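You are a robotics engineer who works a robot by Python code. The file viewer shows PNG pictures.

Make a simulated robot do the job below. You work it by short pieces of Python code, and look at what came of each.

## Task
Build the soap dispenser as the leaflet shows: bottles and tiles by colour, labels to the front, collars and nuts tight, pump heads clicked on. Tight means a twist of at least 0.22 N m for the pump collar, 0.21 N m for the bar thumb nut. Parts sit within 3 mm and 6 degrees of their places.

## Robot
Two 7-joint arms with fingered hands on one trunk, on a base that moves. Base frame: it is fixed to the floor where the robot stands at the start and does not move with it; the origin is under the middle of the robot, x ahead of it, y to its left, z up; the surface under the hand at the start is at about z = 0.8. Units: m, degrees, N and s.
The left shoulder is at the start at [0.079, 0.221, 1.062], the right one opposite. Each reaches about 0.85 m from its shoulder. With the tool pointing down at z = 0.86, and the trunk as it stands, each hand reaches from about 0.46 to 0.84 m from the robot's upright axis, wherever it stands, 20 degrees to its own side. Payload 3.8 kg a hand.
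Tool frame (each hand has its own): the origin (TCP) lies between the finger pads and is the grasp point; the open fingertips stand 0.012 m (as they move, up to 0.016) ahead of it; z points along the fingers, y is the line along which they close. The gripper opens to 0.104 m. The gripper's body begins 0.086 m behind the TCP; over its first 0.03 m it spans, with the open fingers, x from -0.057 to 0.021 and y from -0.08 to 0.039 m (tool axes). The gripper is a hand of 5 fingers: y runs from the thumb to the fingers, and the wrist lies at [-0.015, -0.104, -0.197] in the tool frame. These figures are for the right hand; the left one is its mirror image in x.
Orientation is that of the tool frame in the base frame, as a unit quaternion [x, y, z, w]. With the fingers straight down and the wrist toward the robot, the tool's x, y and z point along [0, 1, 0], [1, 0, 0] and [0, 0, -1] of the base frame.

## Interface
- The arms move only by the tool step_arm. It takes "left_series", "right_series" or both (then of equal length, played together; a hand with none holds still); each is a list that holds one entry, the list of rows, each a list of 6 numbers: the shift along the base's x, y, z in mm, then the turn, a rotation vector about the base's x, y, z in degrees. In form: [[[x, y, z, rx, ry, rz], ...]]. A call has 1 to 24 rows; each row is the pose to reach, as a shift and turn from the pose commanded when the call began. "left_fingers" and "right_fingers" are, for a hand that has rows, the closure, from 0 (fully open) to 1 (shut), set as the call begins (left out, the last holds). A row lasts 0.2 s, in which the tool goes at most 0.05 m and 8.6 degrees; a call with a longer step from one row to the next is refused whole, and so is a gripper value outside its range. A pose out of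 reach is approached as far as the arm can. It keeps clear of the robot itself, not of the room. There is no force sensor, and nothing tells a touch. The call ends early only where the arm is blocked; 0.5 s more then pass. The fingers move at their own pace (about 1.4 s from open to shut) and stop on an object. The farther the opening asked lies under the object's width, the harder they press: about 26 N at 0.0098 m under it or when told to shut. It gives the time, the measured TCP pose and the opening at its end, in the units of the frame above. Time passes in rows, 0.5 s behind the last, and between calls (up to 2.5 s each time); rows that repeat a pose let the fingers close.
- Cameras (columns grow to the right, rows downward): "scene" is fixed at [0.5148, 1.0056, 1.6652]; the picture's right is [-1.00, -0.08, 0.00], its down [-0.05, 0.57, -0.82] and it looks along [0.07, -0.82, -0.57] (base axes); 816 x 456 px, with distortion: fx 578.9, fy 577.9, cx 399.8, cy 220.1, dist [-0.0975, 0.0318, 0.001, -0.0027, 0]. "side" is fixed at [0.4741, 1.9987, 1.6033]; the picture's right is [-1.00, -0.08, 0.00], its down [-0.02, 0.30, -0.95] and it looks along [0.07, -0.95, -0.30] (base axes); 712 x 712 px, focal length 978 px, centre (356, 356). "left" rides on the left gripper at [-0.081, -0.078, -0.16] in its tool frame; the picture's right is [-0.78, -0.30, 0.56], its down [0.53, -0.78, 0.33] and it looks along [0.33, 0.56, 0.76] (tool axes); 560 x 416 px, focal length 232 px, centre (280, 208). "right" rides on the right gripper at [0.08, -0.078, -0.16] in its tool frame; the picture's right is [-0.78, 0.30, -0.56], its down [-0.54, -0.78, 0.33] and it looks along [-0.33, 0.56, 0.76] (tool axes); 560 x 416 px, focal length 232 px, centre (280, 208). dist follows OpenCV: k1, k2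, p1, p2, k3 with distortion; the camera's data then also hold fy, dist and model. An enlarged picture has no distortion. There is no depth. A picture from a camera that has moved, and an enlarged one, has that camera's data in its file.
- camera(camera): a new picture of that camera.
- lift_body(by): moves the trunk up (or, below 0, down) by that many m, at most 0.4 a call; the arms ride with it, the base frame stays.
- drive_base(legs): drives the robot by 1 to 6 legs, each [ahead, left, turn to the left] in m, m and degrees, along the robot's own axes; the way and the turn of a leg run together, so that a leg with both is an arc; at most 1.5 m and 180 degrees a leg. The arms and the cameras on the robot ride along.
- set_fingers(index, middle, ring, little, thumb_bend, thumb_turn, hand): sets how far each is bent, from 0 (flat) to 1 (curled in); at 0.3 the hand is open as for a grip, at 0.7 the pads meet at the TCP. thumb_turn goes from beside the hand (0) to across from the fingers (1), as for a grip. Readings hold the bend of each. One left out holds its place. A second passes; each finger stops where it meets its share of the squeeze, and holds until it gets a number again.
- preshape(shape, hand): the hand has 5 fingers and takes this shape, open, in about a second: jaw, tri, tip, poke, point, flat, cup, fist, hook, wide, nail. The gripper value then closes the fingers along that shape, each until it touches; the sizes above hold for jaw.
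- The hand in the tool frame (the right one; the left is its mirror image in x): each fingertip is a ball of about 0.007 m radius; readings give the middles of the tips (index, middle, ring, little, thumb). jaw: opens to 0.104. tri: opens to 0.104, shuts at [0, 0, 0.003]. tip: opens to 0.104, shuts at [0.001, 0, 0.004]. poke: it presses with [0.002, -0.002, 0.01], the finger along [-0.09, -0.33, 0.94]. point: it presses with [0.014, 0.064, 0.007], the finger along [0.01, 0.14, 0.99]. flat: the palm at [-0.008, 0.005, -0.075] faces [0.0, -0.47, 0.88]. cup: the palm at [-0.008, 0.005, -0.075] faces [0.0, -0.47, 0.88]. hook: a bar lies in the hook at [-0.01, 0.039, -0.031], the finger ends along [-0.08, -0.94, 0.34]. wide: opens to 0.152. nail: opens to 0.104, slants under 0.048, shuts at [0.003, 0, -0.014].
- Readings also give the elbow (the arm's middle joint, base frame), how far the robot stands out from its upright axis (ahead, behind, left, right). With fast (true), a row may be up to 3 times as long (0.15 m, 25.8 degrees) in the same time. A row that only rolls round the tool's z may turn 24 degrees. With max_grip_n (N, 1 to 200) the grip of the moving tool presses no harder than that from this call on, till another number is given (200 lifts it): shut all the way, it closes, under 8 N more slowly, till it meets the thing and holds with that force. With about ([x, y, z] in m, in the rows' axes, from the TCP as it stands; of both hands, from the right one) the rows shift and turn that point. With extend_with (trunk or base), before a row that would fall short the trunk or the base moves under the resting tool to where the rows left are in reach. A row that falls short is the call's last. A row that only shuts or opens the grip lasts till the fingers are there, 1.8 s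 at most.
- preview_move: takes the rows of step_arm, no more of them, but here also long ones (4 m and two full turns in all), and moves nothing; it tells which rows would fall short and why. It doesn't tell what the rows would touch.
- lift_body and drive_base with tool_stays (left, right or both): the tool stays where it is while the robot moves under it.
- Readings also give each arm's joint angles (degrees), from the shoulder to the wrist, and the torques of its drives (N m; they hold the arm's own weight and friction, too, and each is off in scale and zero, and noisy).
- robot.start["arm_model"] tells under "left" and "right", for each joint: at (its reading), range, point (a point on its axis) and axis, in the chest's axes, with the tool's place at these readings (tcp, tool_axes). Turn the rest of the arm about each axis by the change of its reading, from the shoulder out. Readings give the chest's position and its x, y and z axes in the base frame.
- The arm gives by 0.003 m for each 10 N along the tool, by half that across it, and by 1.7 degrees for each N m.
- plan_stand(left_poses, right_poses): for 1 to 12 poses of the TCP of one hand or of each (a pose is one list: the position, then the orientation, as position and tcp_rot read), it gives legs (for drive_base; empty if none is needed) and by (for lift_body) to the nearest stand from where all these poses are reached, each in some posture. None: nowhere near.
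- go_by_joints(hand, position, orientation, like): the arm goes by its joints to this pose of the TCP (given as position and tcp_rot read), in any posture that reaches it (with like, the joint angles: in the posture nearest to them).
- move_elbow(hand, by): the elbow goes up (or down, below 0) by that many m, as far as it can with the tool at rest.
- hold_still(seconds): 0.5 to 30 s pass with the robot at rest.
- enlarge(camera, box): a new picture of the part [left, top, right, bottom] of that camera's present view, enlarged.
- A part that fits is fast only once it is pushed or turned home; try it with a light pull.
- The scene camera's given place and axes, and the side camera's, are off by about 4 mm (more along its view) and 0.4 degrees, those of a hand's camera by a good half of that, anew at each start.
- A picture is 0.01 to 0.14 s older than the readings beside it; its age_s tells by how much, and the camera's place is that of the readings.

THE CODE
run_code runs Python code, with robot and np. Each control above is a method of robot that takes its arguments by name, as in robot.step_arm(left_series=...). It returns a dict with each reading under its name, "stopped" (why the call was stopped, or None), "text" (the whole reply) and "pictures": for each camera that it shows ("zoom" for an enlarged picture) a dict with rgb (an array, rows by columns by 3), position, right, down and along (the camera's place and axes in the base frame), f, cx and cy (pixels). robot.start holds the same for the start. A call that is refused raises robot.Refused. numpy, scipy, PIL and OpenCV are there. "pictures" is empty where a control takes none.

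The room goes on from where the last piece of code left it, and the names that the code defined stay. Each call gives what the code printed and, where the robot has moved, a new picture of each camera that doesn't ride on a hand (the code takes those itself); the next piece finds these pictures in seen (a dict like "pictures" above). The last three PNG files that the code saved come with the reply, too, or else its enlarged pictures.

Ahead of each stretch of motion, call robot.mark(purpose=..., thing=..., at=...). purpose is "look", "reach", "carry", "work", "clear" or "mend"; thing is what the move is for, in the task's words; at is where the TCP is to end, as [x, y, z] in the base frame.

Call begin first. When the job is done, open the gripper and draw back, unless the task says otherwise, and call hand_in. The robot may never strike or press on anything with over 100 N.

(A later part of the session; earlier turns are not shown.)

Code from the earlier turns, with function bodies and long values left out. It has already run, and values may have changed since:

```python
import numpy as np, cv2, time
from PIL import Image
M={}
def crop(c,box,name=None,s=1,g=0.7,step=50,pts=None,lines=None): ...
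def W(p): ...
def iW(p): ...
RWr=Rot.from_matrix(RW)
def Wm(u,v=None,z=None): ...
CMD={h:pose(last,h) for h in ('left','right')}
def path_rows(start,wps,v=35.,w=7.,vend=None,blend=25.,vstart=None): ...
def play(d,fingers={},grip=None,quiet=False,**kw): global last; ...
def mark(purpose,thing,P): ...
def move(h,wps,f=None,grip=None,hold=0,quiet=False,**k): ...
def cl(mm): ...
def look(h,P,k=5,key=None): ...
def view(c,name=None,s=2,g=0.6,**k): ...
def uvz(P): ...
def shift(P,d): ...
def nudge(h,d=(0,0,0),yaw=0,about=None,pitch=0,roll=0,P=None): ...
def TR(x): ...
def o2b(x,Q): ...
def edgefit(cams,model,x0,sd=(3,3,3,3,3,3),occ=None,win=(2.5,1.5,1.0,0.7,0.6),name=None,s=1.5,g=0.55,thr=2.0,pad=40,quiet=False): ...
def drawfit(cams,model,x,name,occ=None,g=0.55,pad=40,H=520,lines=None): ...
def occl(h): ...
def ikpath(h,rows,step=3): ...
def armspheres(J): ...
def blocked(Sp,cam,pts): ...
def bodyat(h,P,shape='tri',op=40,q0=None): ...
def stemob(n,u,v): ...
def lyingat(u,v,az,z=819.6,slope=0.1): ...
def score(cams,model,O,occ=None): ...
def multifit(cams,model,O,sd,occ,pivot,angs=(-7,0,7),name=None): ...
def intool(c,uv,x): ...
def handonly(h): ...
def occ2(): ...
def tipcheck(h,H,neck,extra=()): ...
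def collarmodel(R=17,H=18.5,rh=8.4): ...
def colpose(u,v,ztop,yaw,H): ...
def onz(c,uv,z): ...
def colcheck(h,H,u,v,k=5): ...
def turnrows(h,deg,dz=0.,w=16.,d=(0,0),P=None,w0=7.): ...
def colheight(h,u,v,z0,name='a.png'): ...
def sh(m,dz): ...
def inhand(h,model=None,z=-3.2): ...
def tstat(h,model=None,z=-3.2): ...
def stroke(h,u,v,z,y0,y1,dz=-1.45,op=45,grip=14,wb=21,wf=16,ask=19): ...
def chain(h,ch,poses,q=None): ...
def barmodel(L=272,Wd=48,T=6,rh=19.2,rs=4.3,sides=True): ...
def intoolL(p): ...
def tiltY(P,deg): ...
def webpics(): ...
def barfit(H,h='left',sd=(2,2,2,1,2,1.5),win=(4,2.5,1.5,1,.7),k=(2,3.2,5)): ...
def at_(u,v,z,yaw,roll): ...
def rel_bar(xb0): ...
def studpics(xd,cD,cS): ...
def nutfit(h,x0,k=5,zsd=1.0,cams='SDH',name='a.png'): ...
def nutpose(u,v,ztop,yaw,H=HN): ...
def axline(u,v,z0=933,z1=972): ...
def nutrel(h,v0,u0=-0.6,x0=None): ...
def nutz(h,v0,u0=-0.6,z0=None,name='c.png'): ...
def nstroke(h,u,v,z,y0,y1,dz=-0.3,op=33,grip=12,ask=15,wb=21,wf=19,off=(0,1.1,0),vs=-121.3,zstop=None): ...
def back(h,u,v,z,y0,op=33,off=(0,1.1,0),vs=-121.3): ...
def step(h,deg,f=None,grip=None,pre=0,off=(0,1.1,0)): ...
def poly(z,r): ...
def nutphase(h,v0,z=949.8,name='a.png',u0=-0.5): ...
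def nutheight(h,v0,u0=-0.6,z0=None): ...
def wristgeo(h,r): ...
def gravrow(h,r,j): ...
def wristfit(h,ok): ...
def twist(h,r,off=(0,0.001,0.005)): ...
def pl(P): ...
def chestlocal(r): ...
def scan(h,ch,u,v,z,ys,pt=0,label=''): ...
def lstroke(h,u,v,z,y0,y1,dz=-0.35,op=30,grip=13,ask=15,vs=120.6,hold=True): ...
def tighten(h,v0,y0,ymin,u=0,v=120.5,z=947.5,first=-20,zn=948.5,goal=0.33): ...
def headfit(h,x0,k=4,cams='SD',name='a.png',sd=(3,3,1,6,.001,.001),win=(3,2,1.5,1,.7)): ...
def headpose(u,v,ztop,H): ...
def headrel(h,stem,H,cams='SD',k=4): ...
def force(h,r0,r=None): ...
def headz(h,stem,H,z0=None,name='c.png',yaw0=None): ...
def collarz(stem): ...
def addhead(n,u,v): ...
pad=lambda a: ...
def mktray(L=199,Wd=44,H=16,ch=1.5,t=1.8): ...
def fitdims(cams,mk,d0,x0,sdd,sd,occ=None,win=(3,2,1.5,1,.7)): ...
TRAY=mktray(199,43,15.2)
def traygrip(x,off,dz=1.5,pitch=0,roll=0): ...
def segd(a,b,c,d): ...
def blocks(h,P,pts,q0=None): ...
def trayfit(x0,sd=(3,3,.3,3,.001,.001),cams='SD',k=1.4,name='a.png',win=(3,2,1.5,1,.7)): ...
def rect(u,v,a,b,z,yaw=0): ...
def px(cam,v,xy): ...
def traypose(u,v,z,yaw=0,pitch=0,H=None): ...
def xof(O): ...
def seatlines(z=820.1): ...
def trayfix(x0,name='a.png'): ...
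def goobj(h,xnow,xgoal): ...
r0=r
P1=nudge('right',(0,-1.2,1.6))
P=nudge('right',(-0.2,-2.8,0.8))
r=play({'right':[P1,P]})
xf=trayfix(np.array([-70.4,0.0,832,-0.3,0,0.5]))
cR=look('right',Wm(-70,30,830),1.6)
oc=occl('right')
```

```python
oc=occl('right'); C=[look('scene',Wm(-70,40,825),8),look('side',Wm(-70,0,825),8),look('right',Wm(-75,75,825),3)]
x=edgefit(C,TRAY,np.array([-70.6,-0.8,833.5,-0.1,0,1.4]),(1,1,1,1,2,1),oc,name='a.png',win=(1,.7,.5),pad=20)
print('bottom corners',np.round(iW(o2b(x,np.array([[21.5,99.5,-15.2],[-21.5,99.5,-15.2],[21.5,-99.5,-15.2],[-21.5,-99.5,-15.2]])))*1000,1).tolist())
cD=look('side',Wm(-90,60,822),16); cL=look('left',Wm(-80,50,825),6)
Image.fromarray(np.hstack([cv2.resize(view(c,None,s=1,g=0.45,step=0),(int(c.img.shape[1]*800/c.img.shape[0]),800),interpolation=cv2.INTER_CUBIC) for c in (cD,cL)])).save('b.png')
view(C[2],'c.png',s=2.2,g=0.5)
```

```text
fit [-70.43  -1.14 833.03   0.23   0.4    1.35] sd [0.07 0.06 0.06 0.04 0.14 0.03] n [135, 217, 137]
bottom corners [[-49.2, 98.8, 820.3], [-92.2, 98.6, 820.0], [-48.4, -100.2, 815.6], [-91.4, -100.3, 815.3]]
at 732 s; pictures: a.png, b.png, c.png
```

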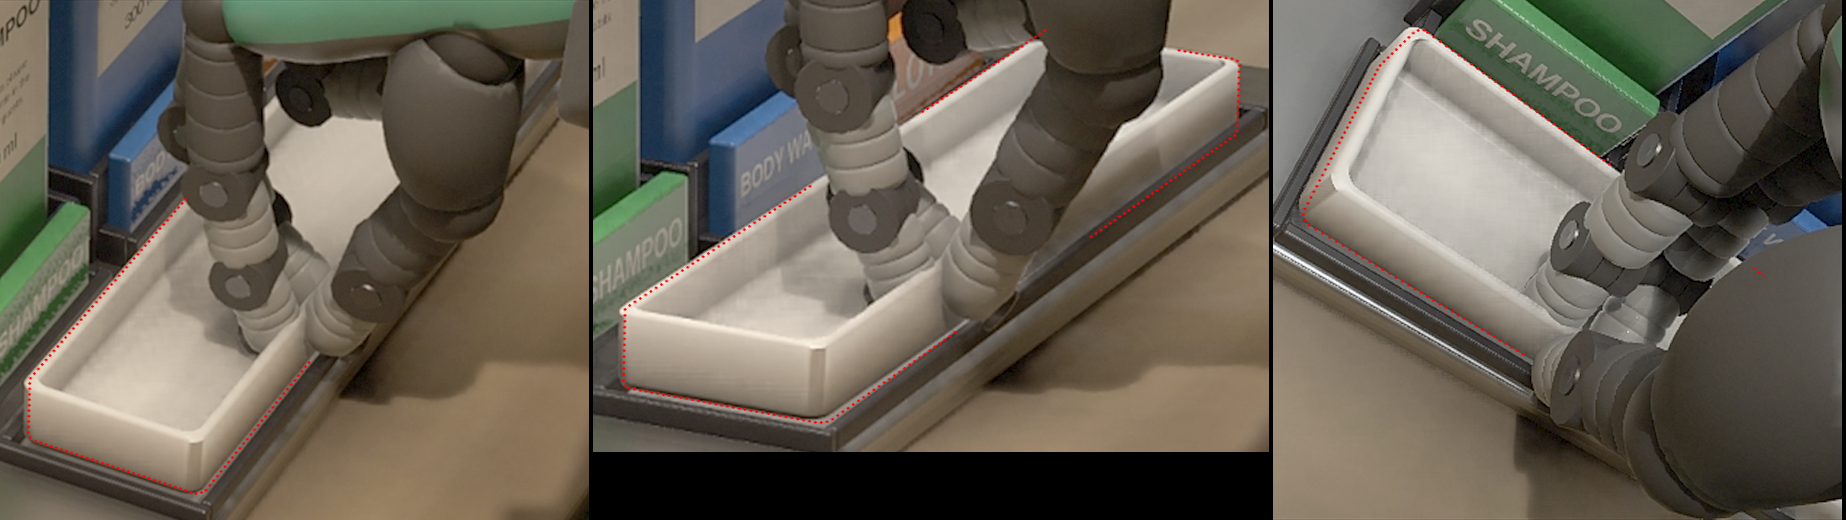

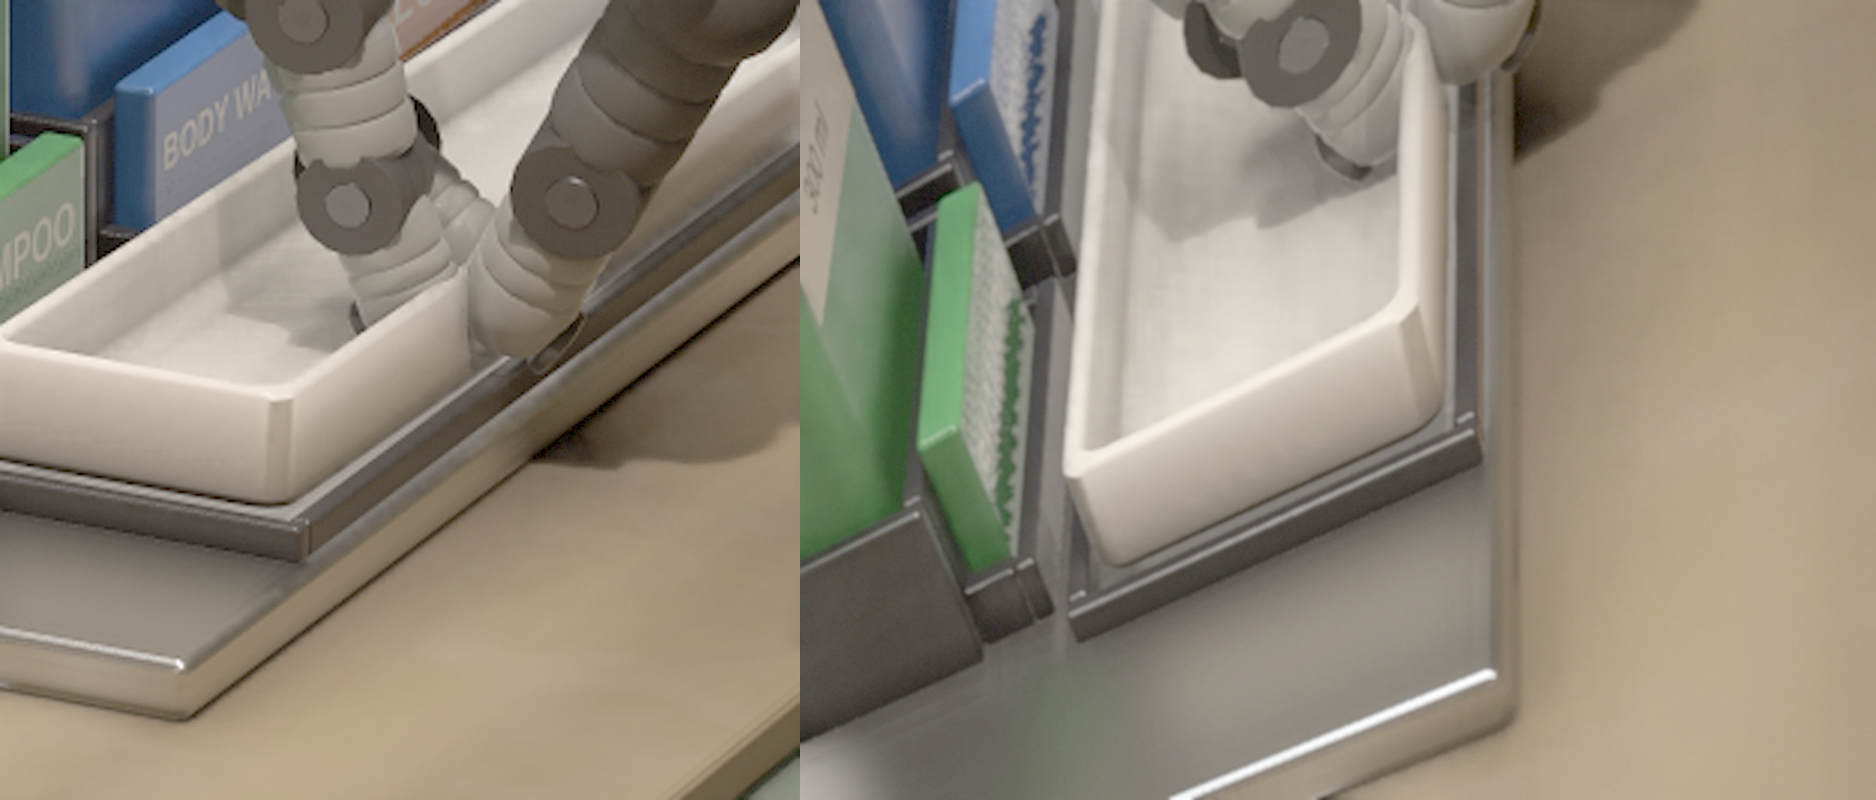

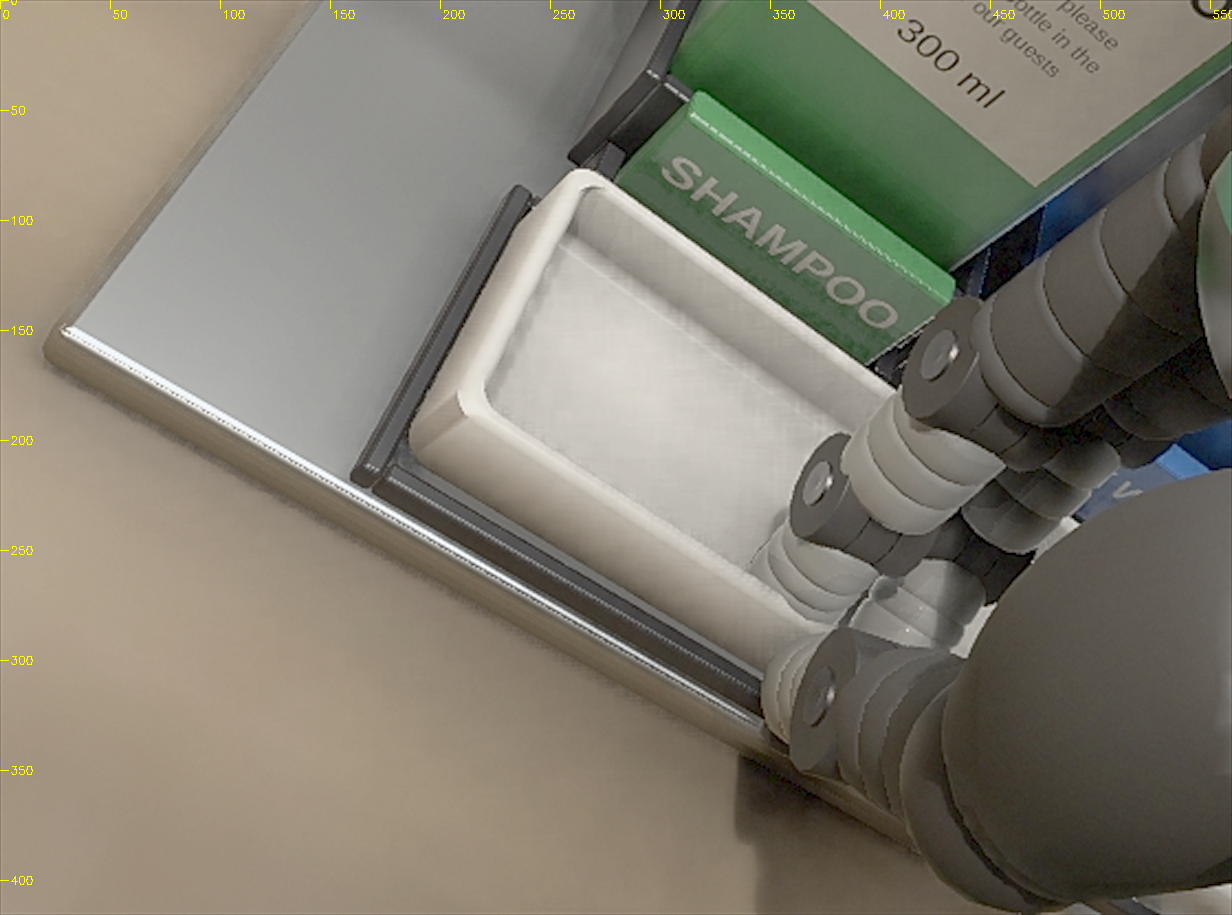

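```python
P=nudge('right',(0,0,0.8)); mark('clear','drip tray',P)
r=play({'right':[P]*3},{'right':cl(14)}); print(force('right',r0))
TRAYTOP={'curves':[np.array([(21.5,-98,0),(21.5,98,0),(20,99.5,0)]),np.array([(20,-99.5,0),(-20,-99.5,0)])]}
oc=occl('right'); C=[look('scene',Wm(-70,40,825),8),look('side',Wm(-70,0,825),8),look('left',Wm(-80,50,825),6)]
Image.fromarray(np.hstack([cv2.resize(view(c,None,s=1,g=0.45,step=0,lines=[rect(-70.6,0,43,199,831.1,-0.1)]),(int(c.img.shape[1]*480/c.img.shape[0]),480),interpolation=cv2.INTER_CUBIC) for c in C])).save('b.png')
```

```text
right uvz [-89.8  42.7 834.6] yaw/pitch/roll [-1.   7.8 -1.4] open 0.014 tri q [119.0, 7.4, -112.1, 124.2, 53.6, -88.3, 123.3]
   err mm [0.  1.1 2.4] deg [-0.14 -0.3   0.13] t 734.0
[-1.   0.3 -2.7]
at 734 s; pictures: scene, side, b.png
```

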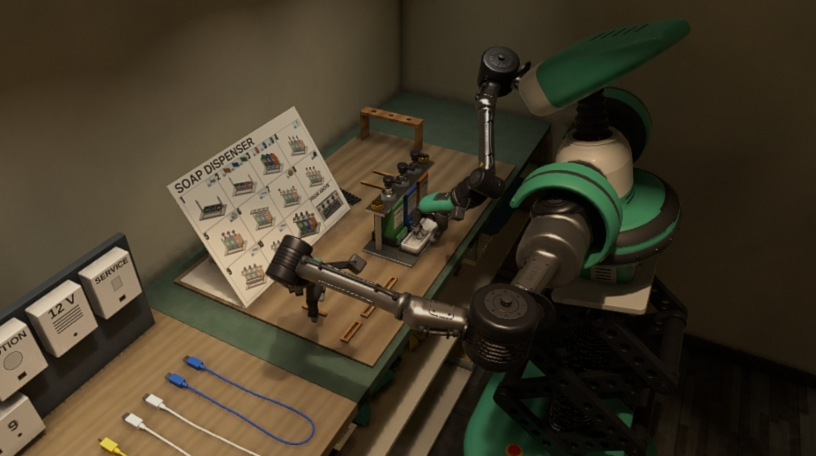

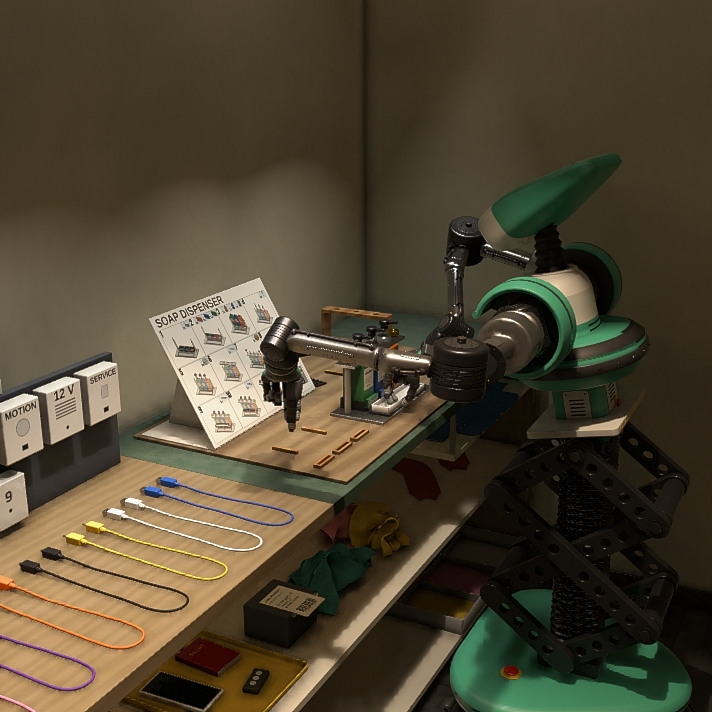

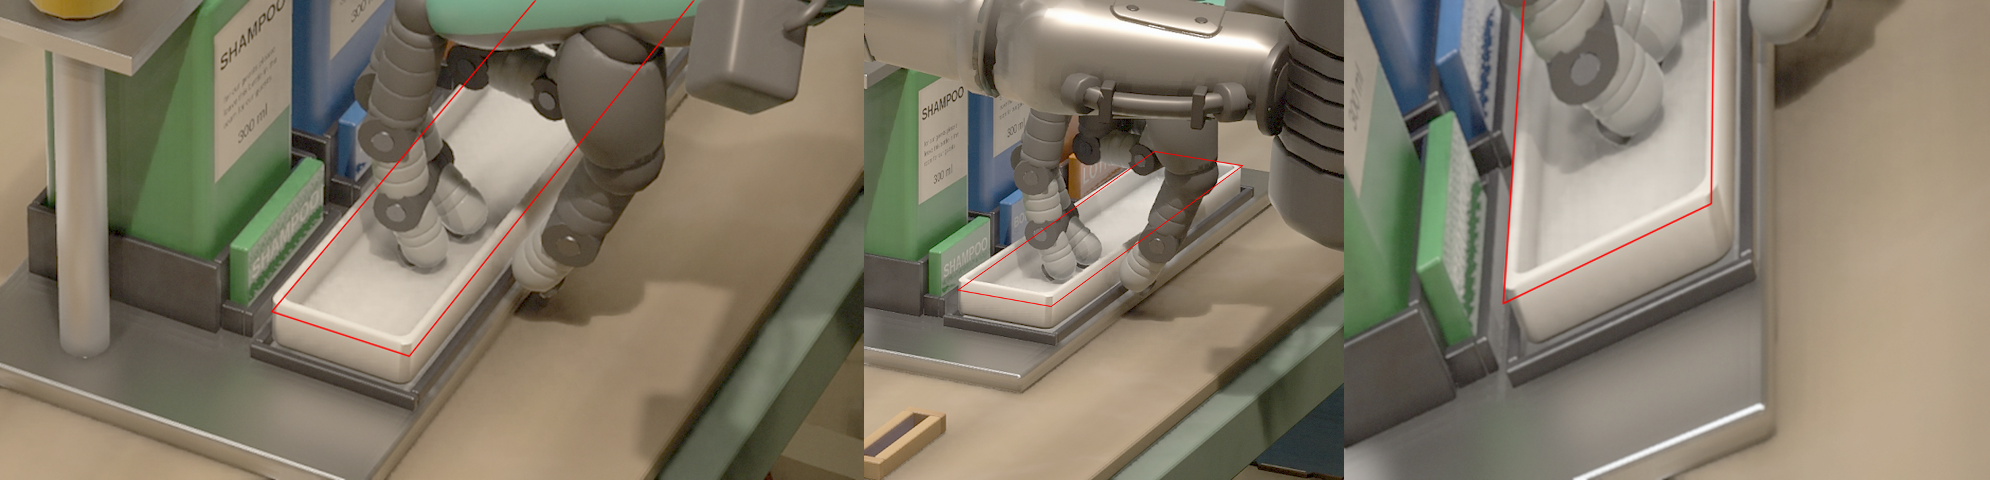

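```python
def mosaic(items,name,H=600,g=0.45,cols=2):
    ims=[]
    for cam,Pw,k,w in items:
        c=look(cam,Wm(*Pw),k); p=c.proj(Wm(*Pw)[None])[0]; kk=c.f/np.linalg.norm(Wm(*Pw)-c.pos)/1000
        im=crop(c,[p[0]-w*kk,p[1]-w*kk*0.63,p[0]+w*kk,p[1]+w*kk*0.63],s=950/(2*w*kk),g=g,step=None); ims.append(cv2.resize(im,(950,H)))
    while len(ims)%cols: ims.append(ims[0]*0)
    Image.fromarray(np.vstack([np.hstack(ims[i:i+cols]) for i in range(0,len(ims),cols)])).save(name)
mosaic([('scene',(-70,98,824),10,36),('side',(-70,98,824),12,36),('left',(-70,98,824),8,36),('right',(-70,98,824),4,42)],'a.png')
mosaic([('scene',(-70,-98,824),10,36),('side',(-70,-98,824),12,36),('left',(-70,-98,824),8,36),('right',(-90,-90,824),5,42)],'b.png')
```

```text
at 734 s; pictures: a.png, b.png
```

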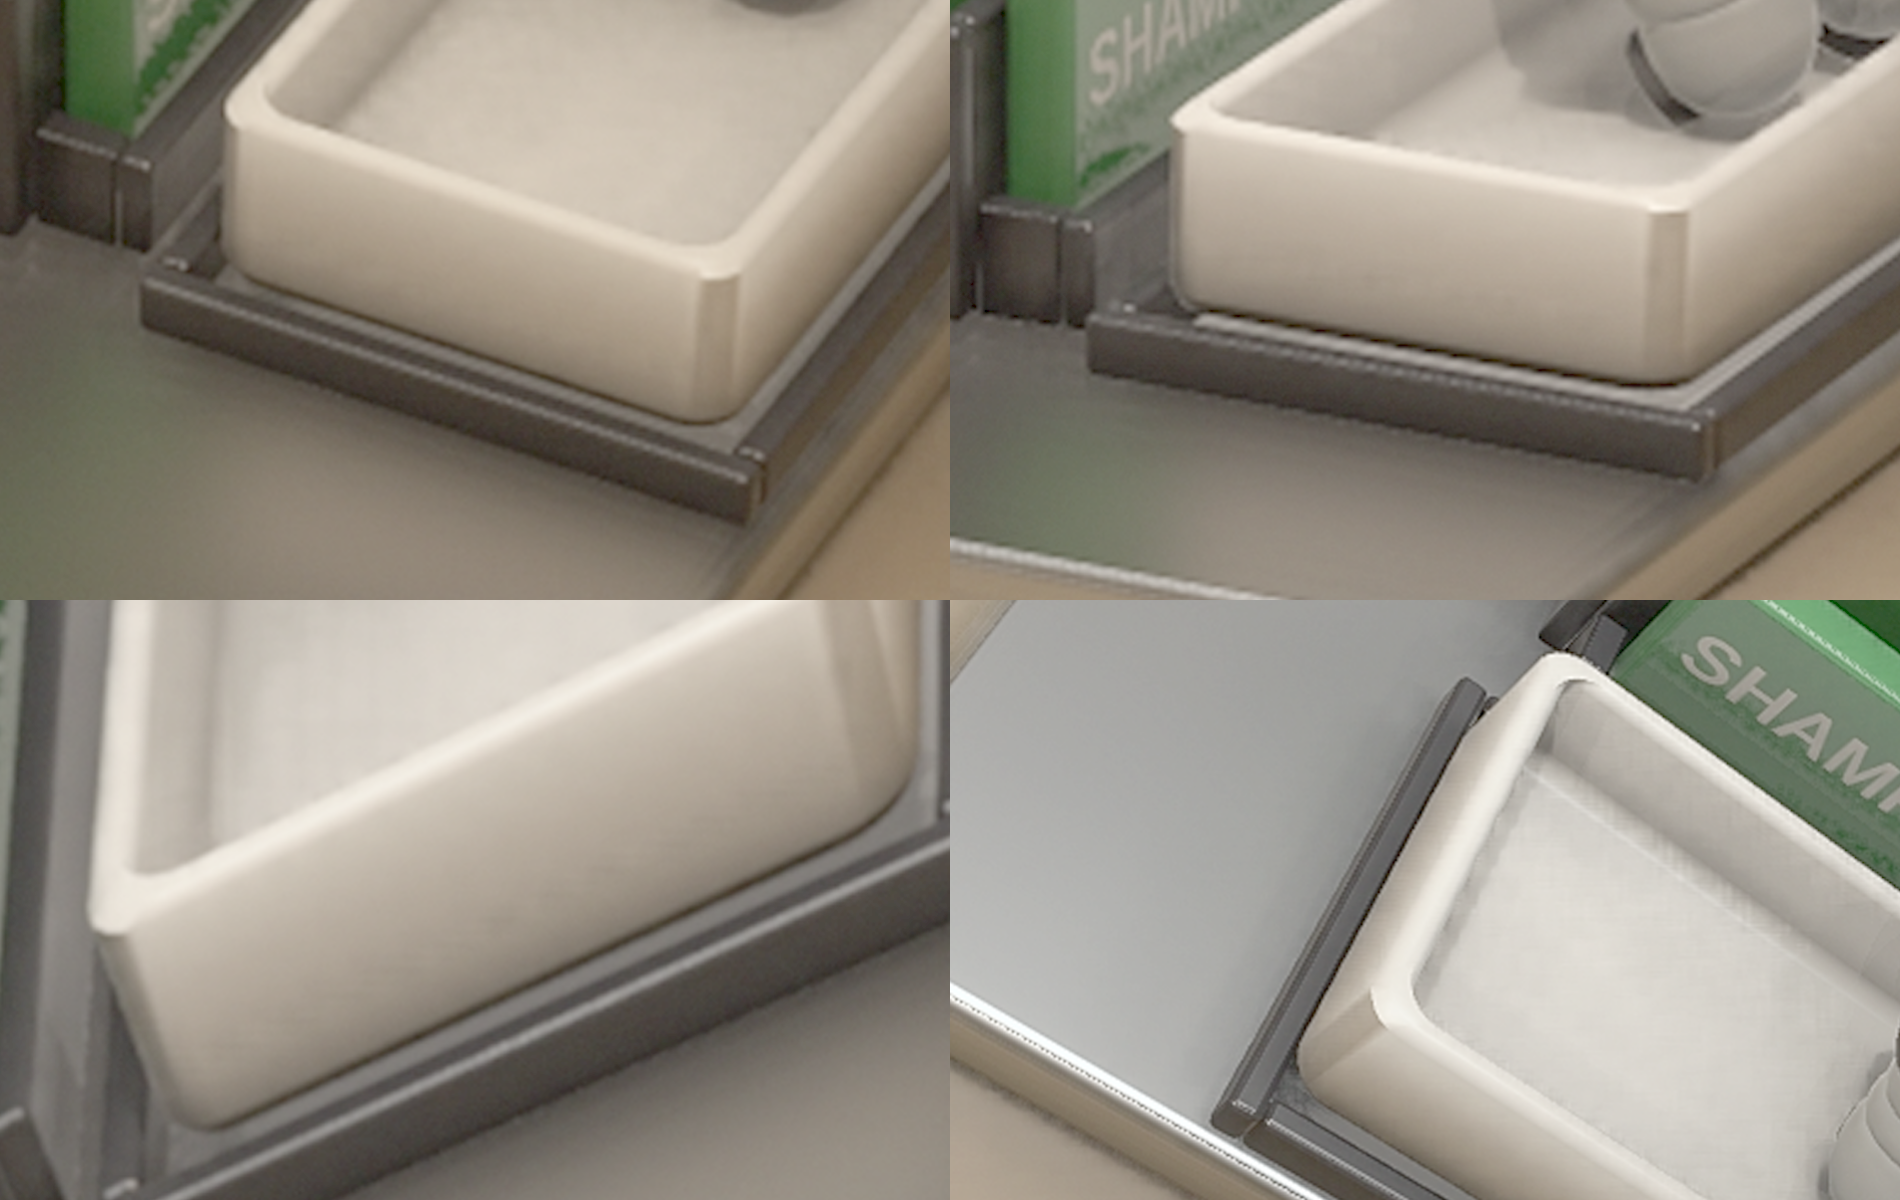

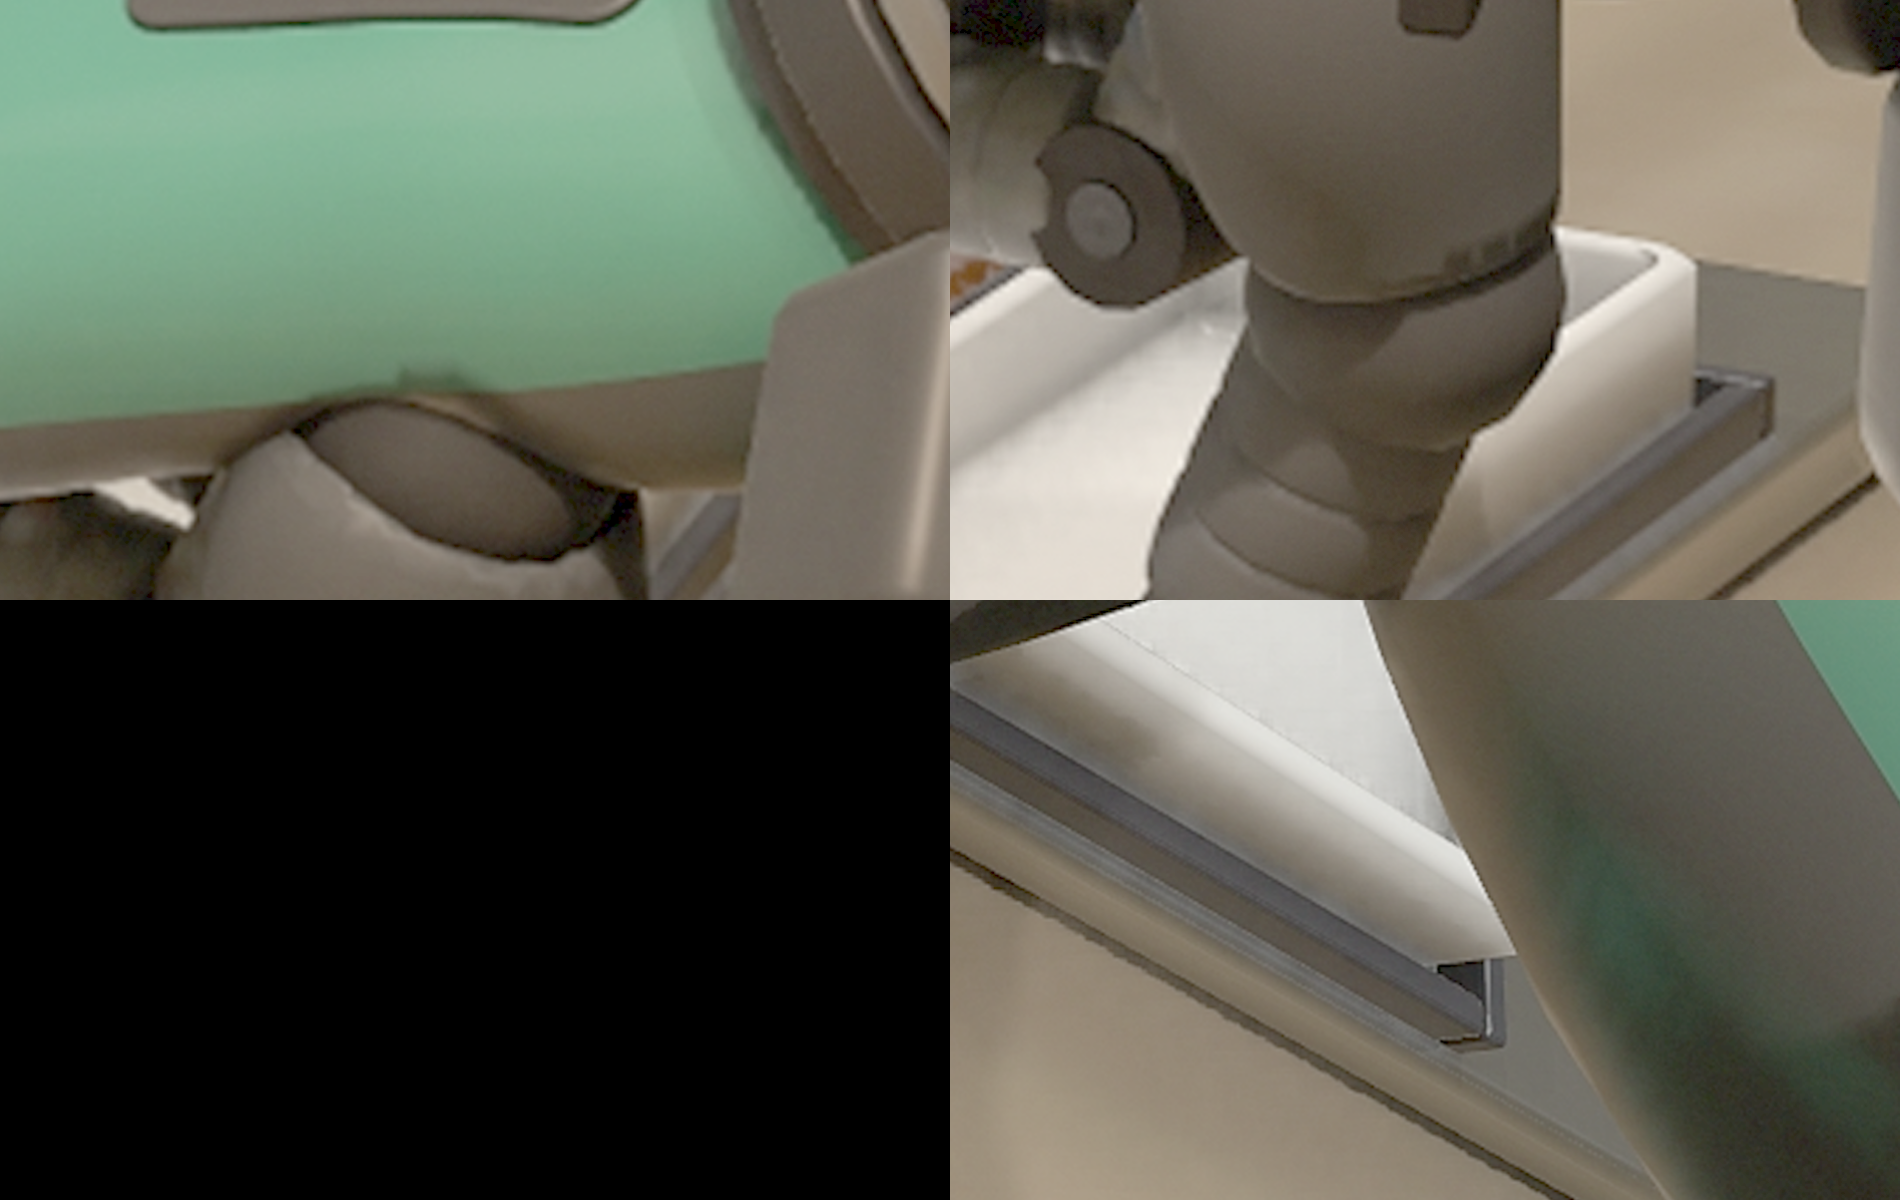

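```python
P0=CMD['right']; P=nudge('right',(0,-3.0,-0.5)); mark('mend','drip tray',P)
r=play({'right':[P0]*3+path_rows(P0,[P],v=1.2)},{'right':1.0},grip=14); print(force('right',r0))
mosaic([('scene',(-70,98,824),10,36),('side',(-70,98,824),12,36),('side',(-80,-98,824),12,36),('right',(-90,-90,824),5,42)],'a.png')
```

```text
right uvz [-92.2  40.4 831.7] yaw/pitch/roll [-0.8  7.5 -1.5] open 0.0011 tri q [118.9, 7.7, -112.3, 124.6, 53.4, -88.1, 123.3]
   err mm [-2.3  1.8  0. ] deg [-0.22  0.02  0.38] t 736.1
[-0.3 -2.7  0.6]
at 736 s; pictures: scene, side, a.png
```

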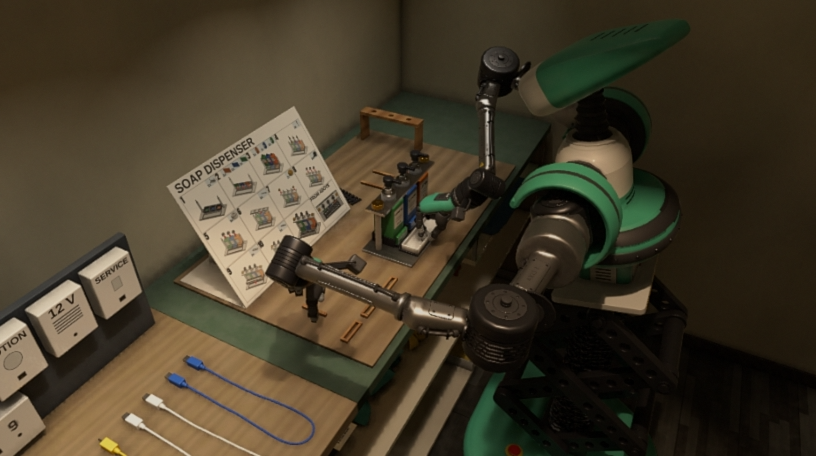

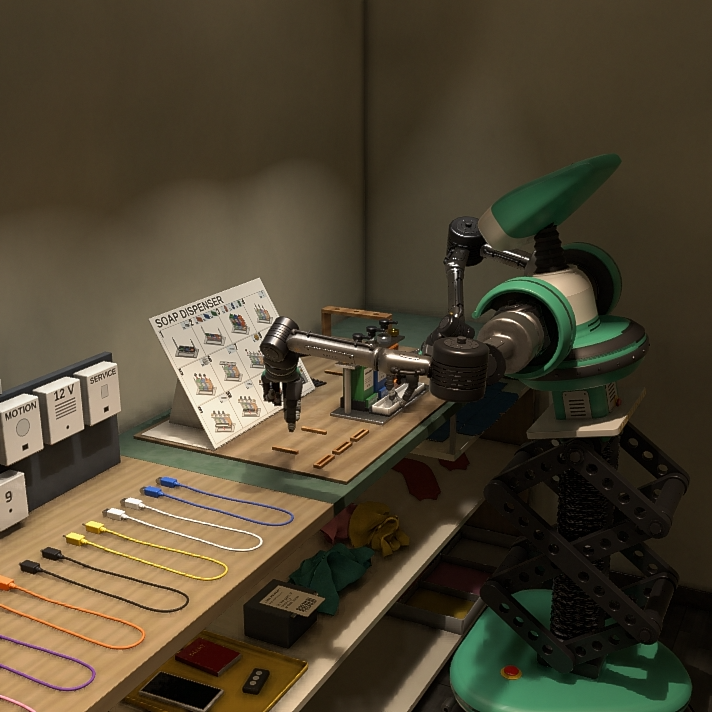

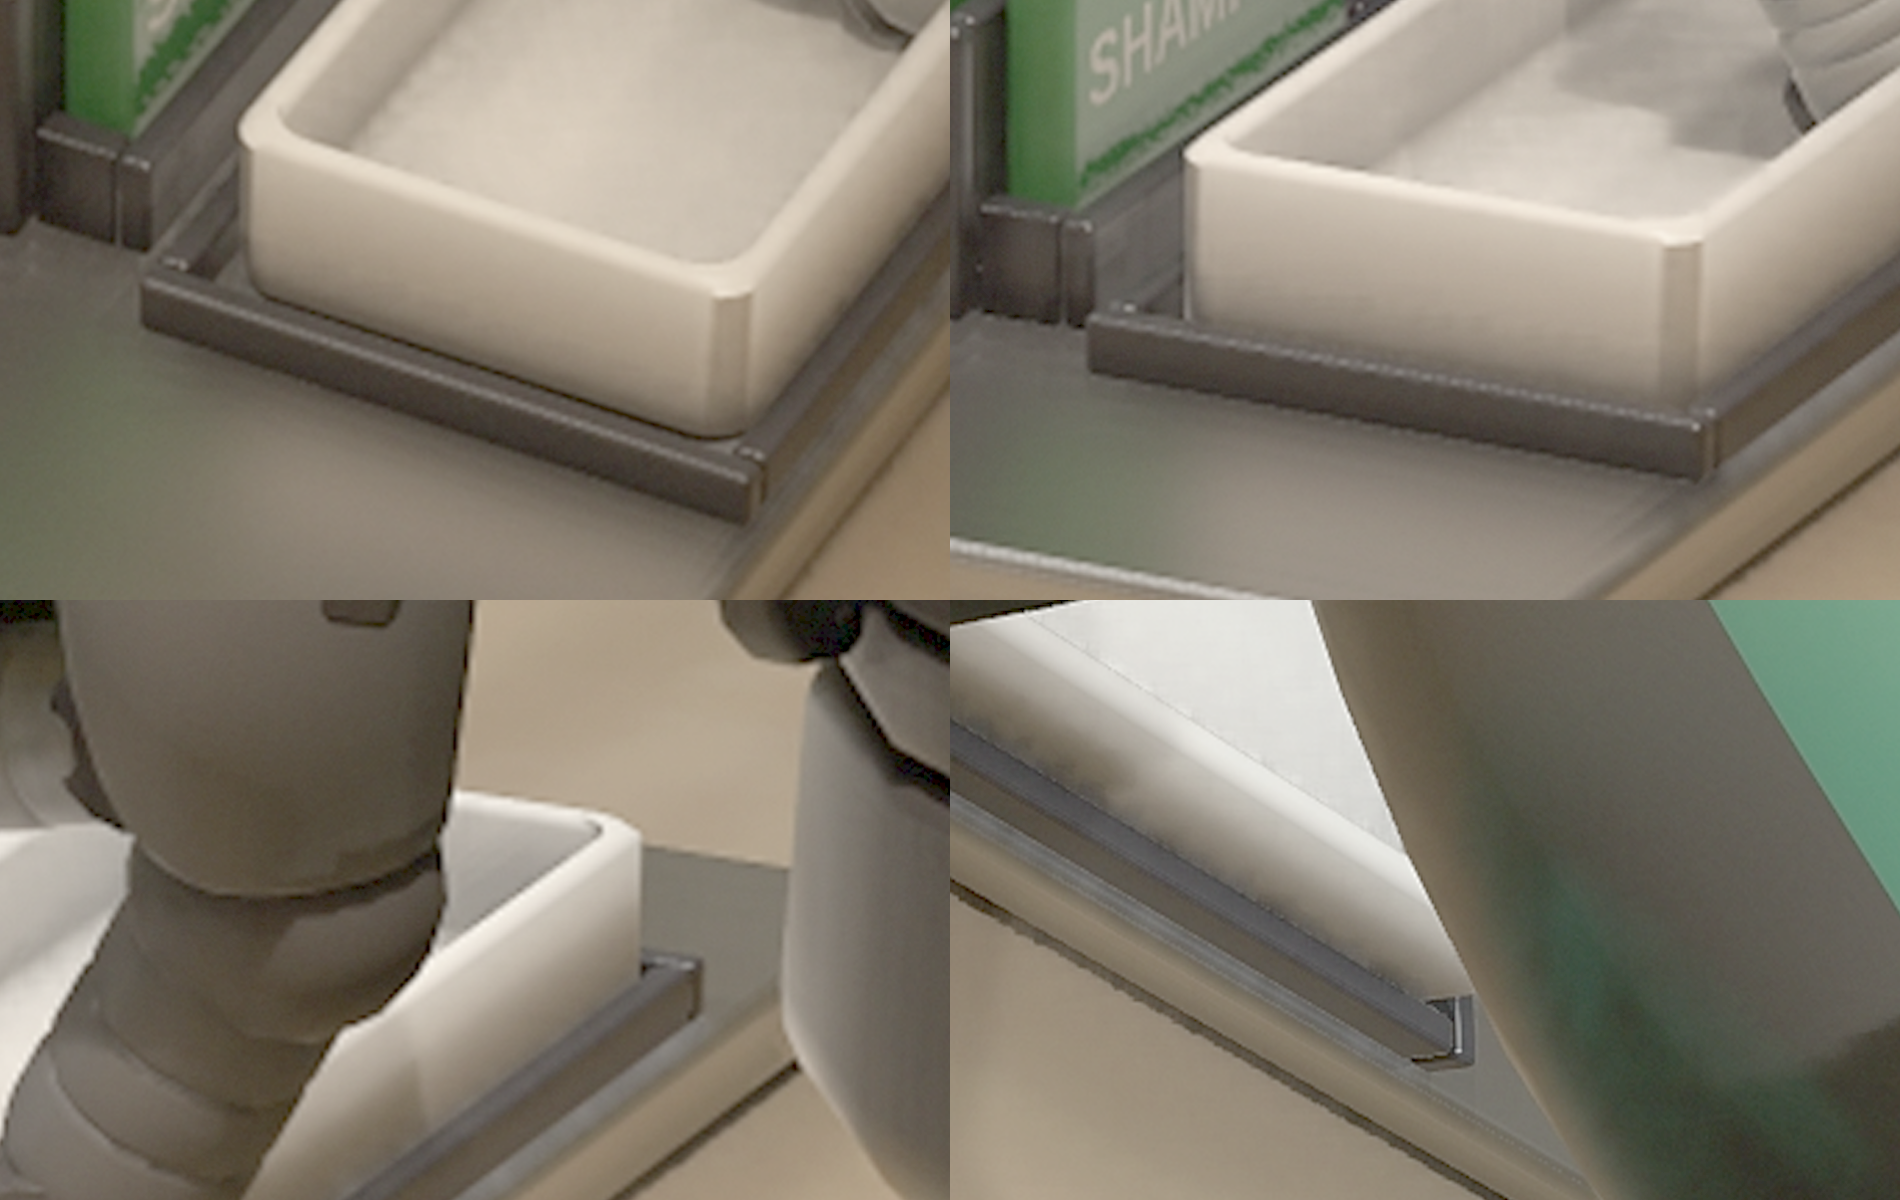

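```python
cG=look('scene',Wm(230,-50,815),8)
view(cG,'a.png',s=2.2,g=0.4); view(M['grid_r'],'b.png',s=2.6,g=0.4); view(M['fin_r'],'c.png',s=2.6,g=0.4)
print(np.round(iW(M['grid_r'].pos)*1000),np.round(iW(M['fin_r'].pos)*1000))
```

```text
[ 150.  -80. 1027.] [ 150.  -80. 1027.]
at 736 s; pictures: a.png, b.png, c.png
```

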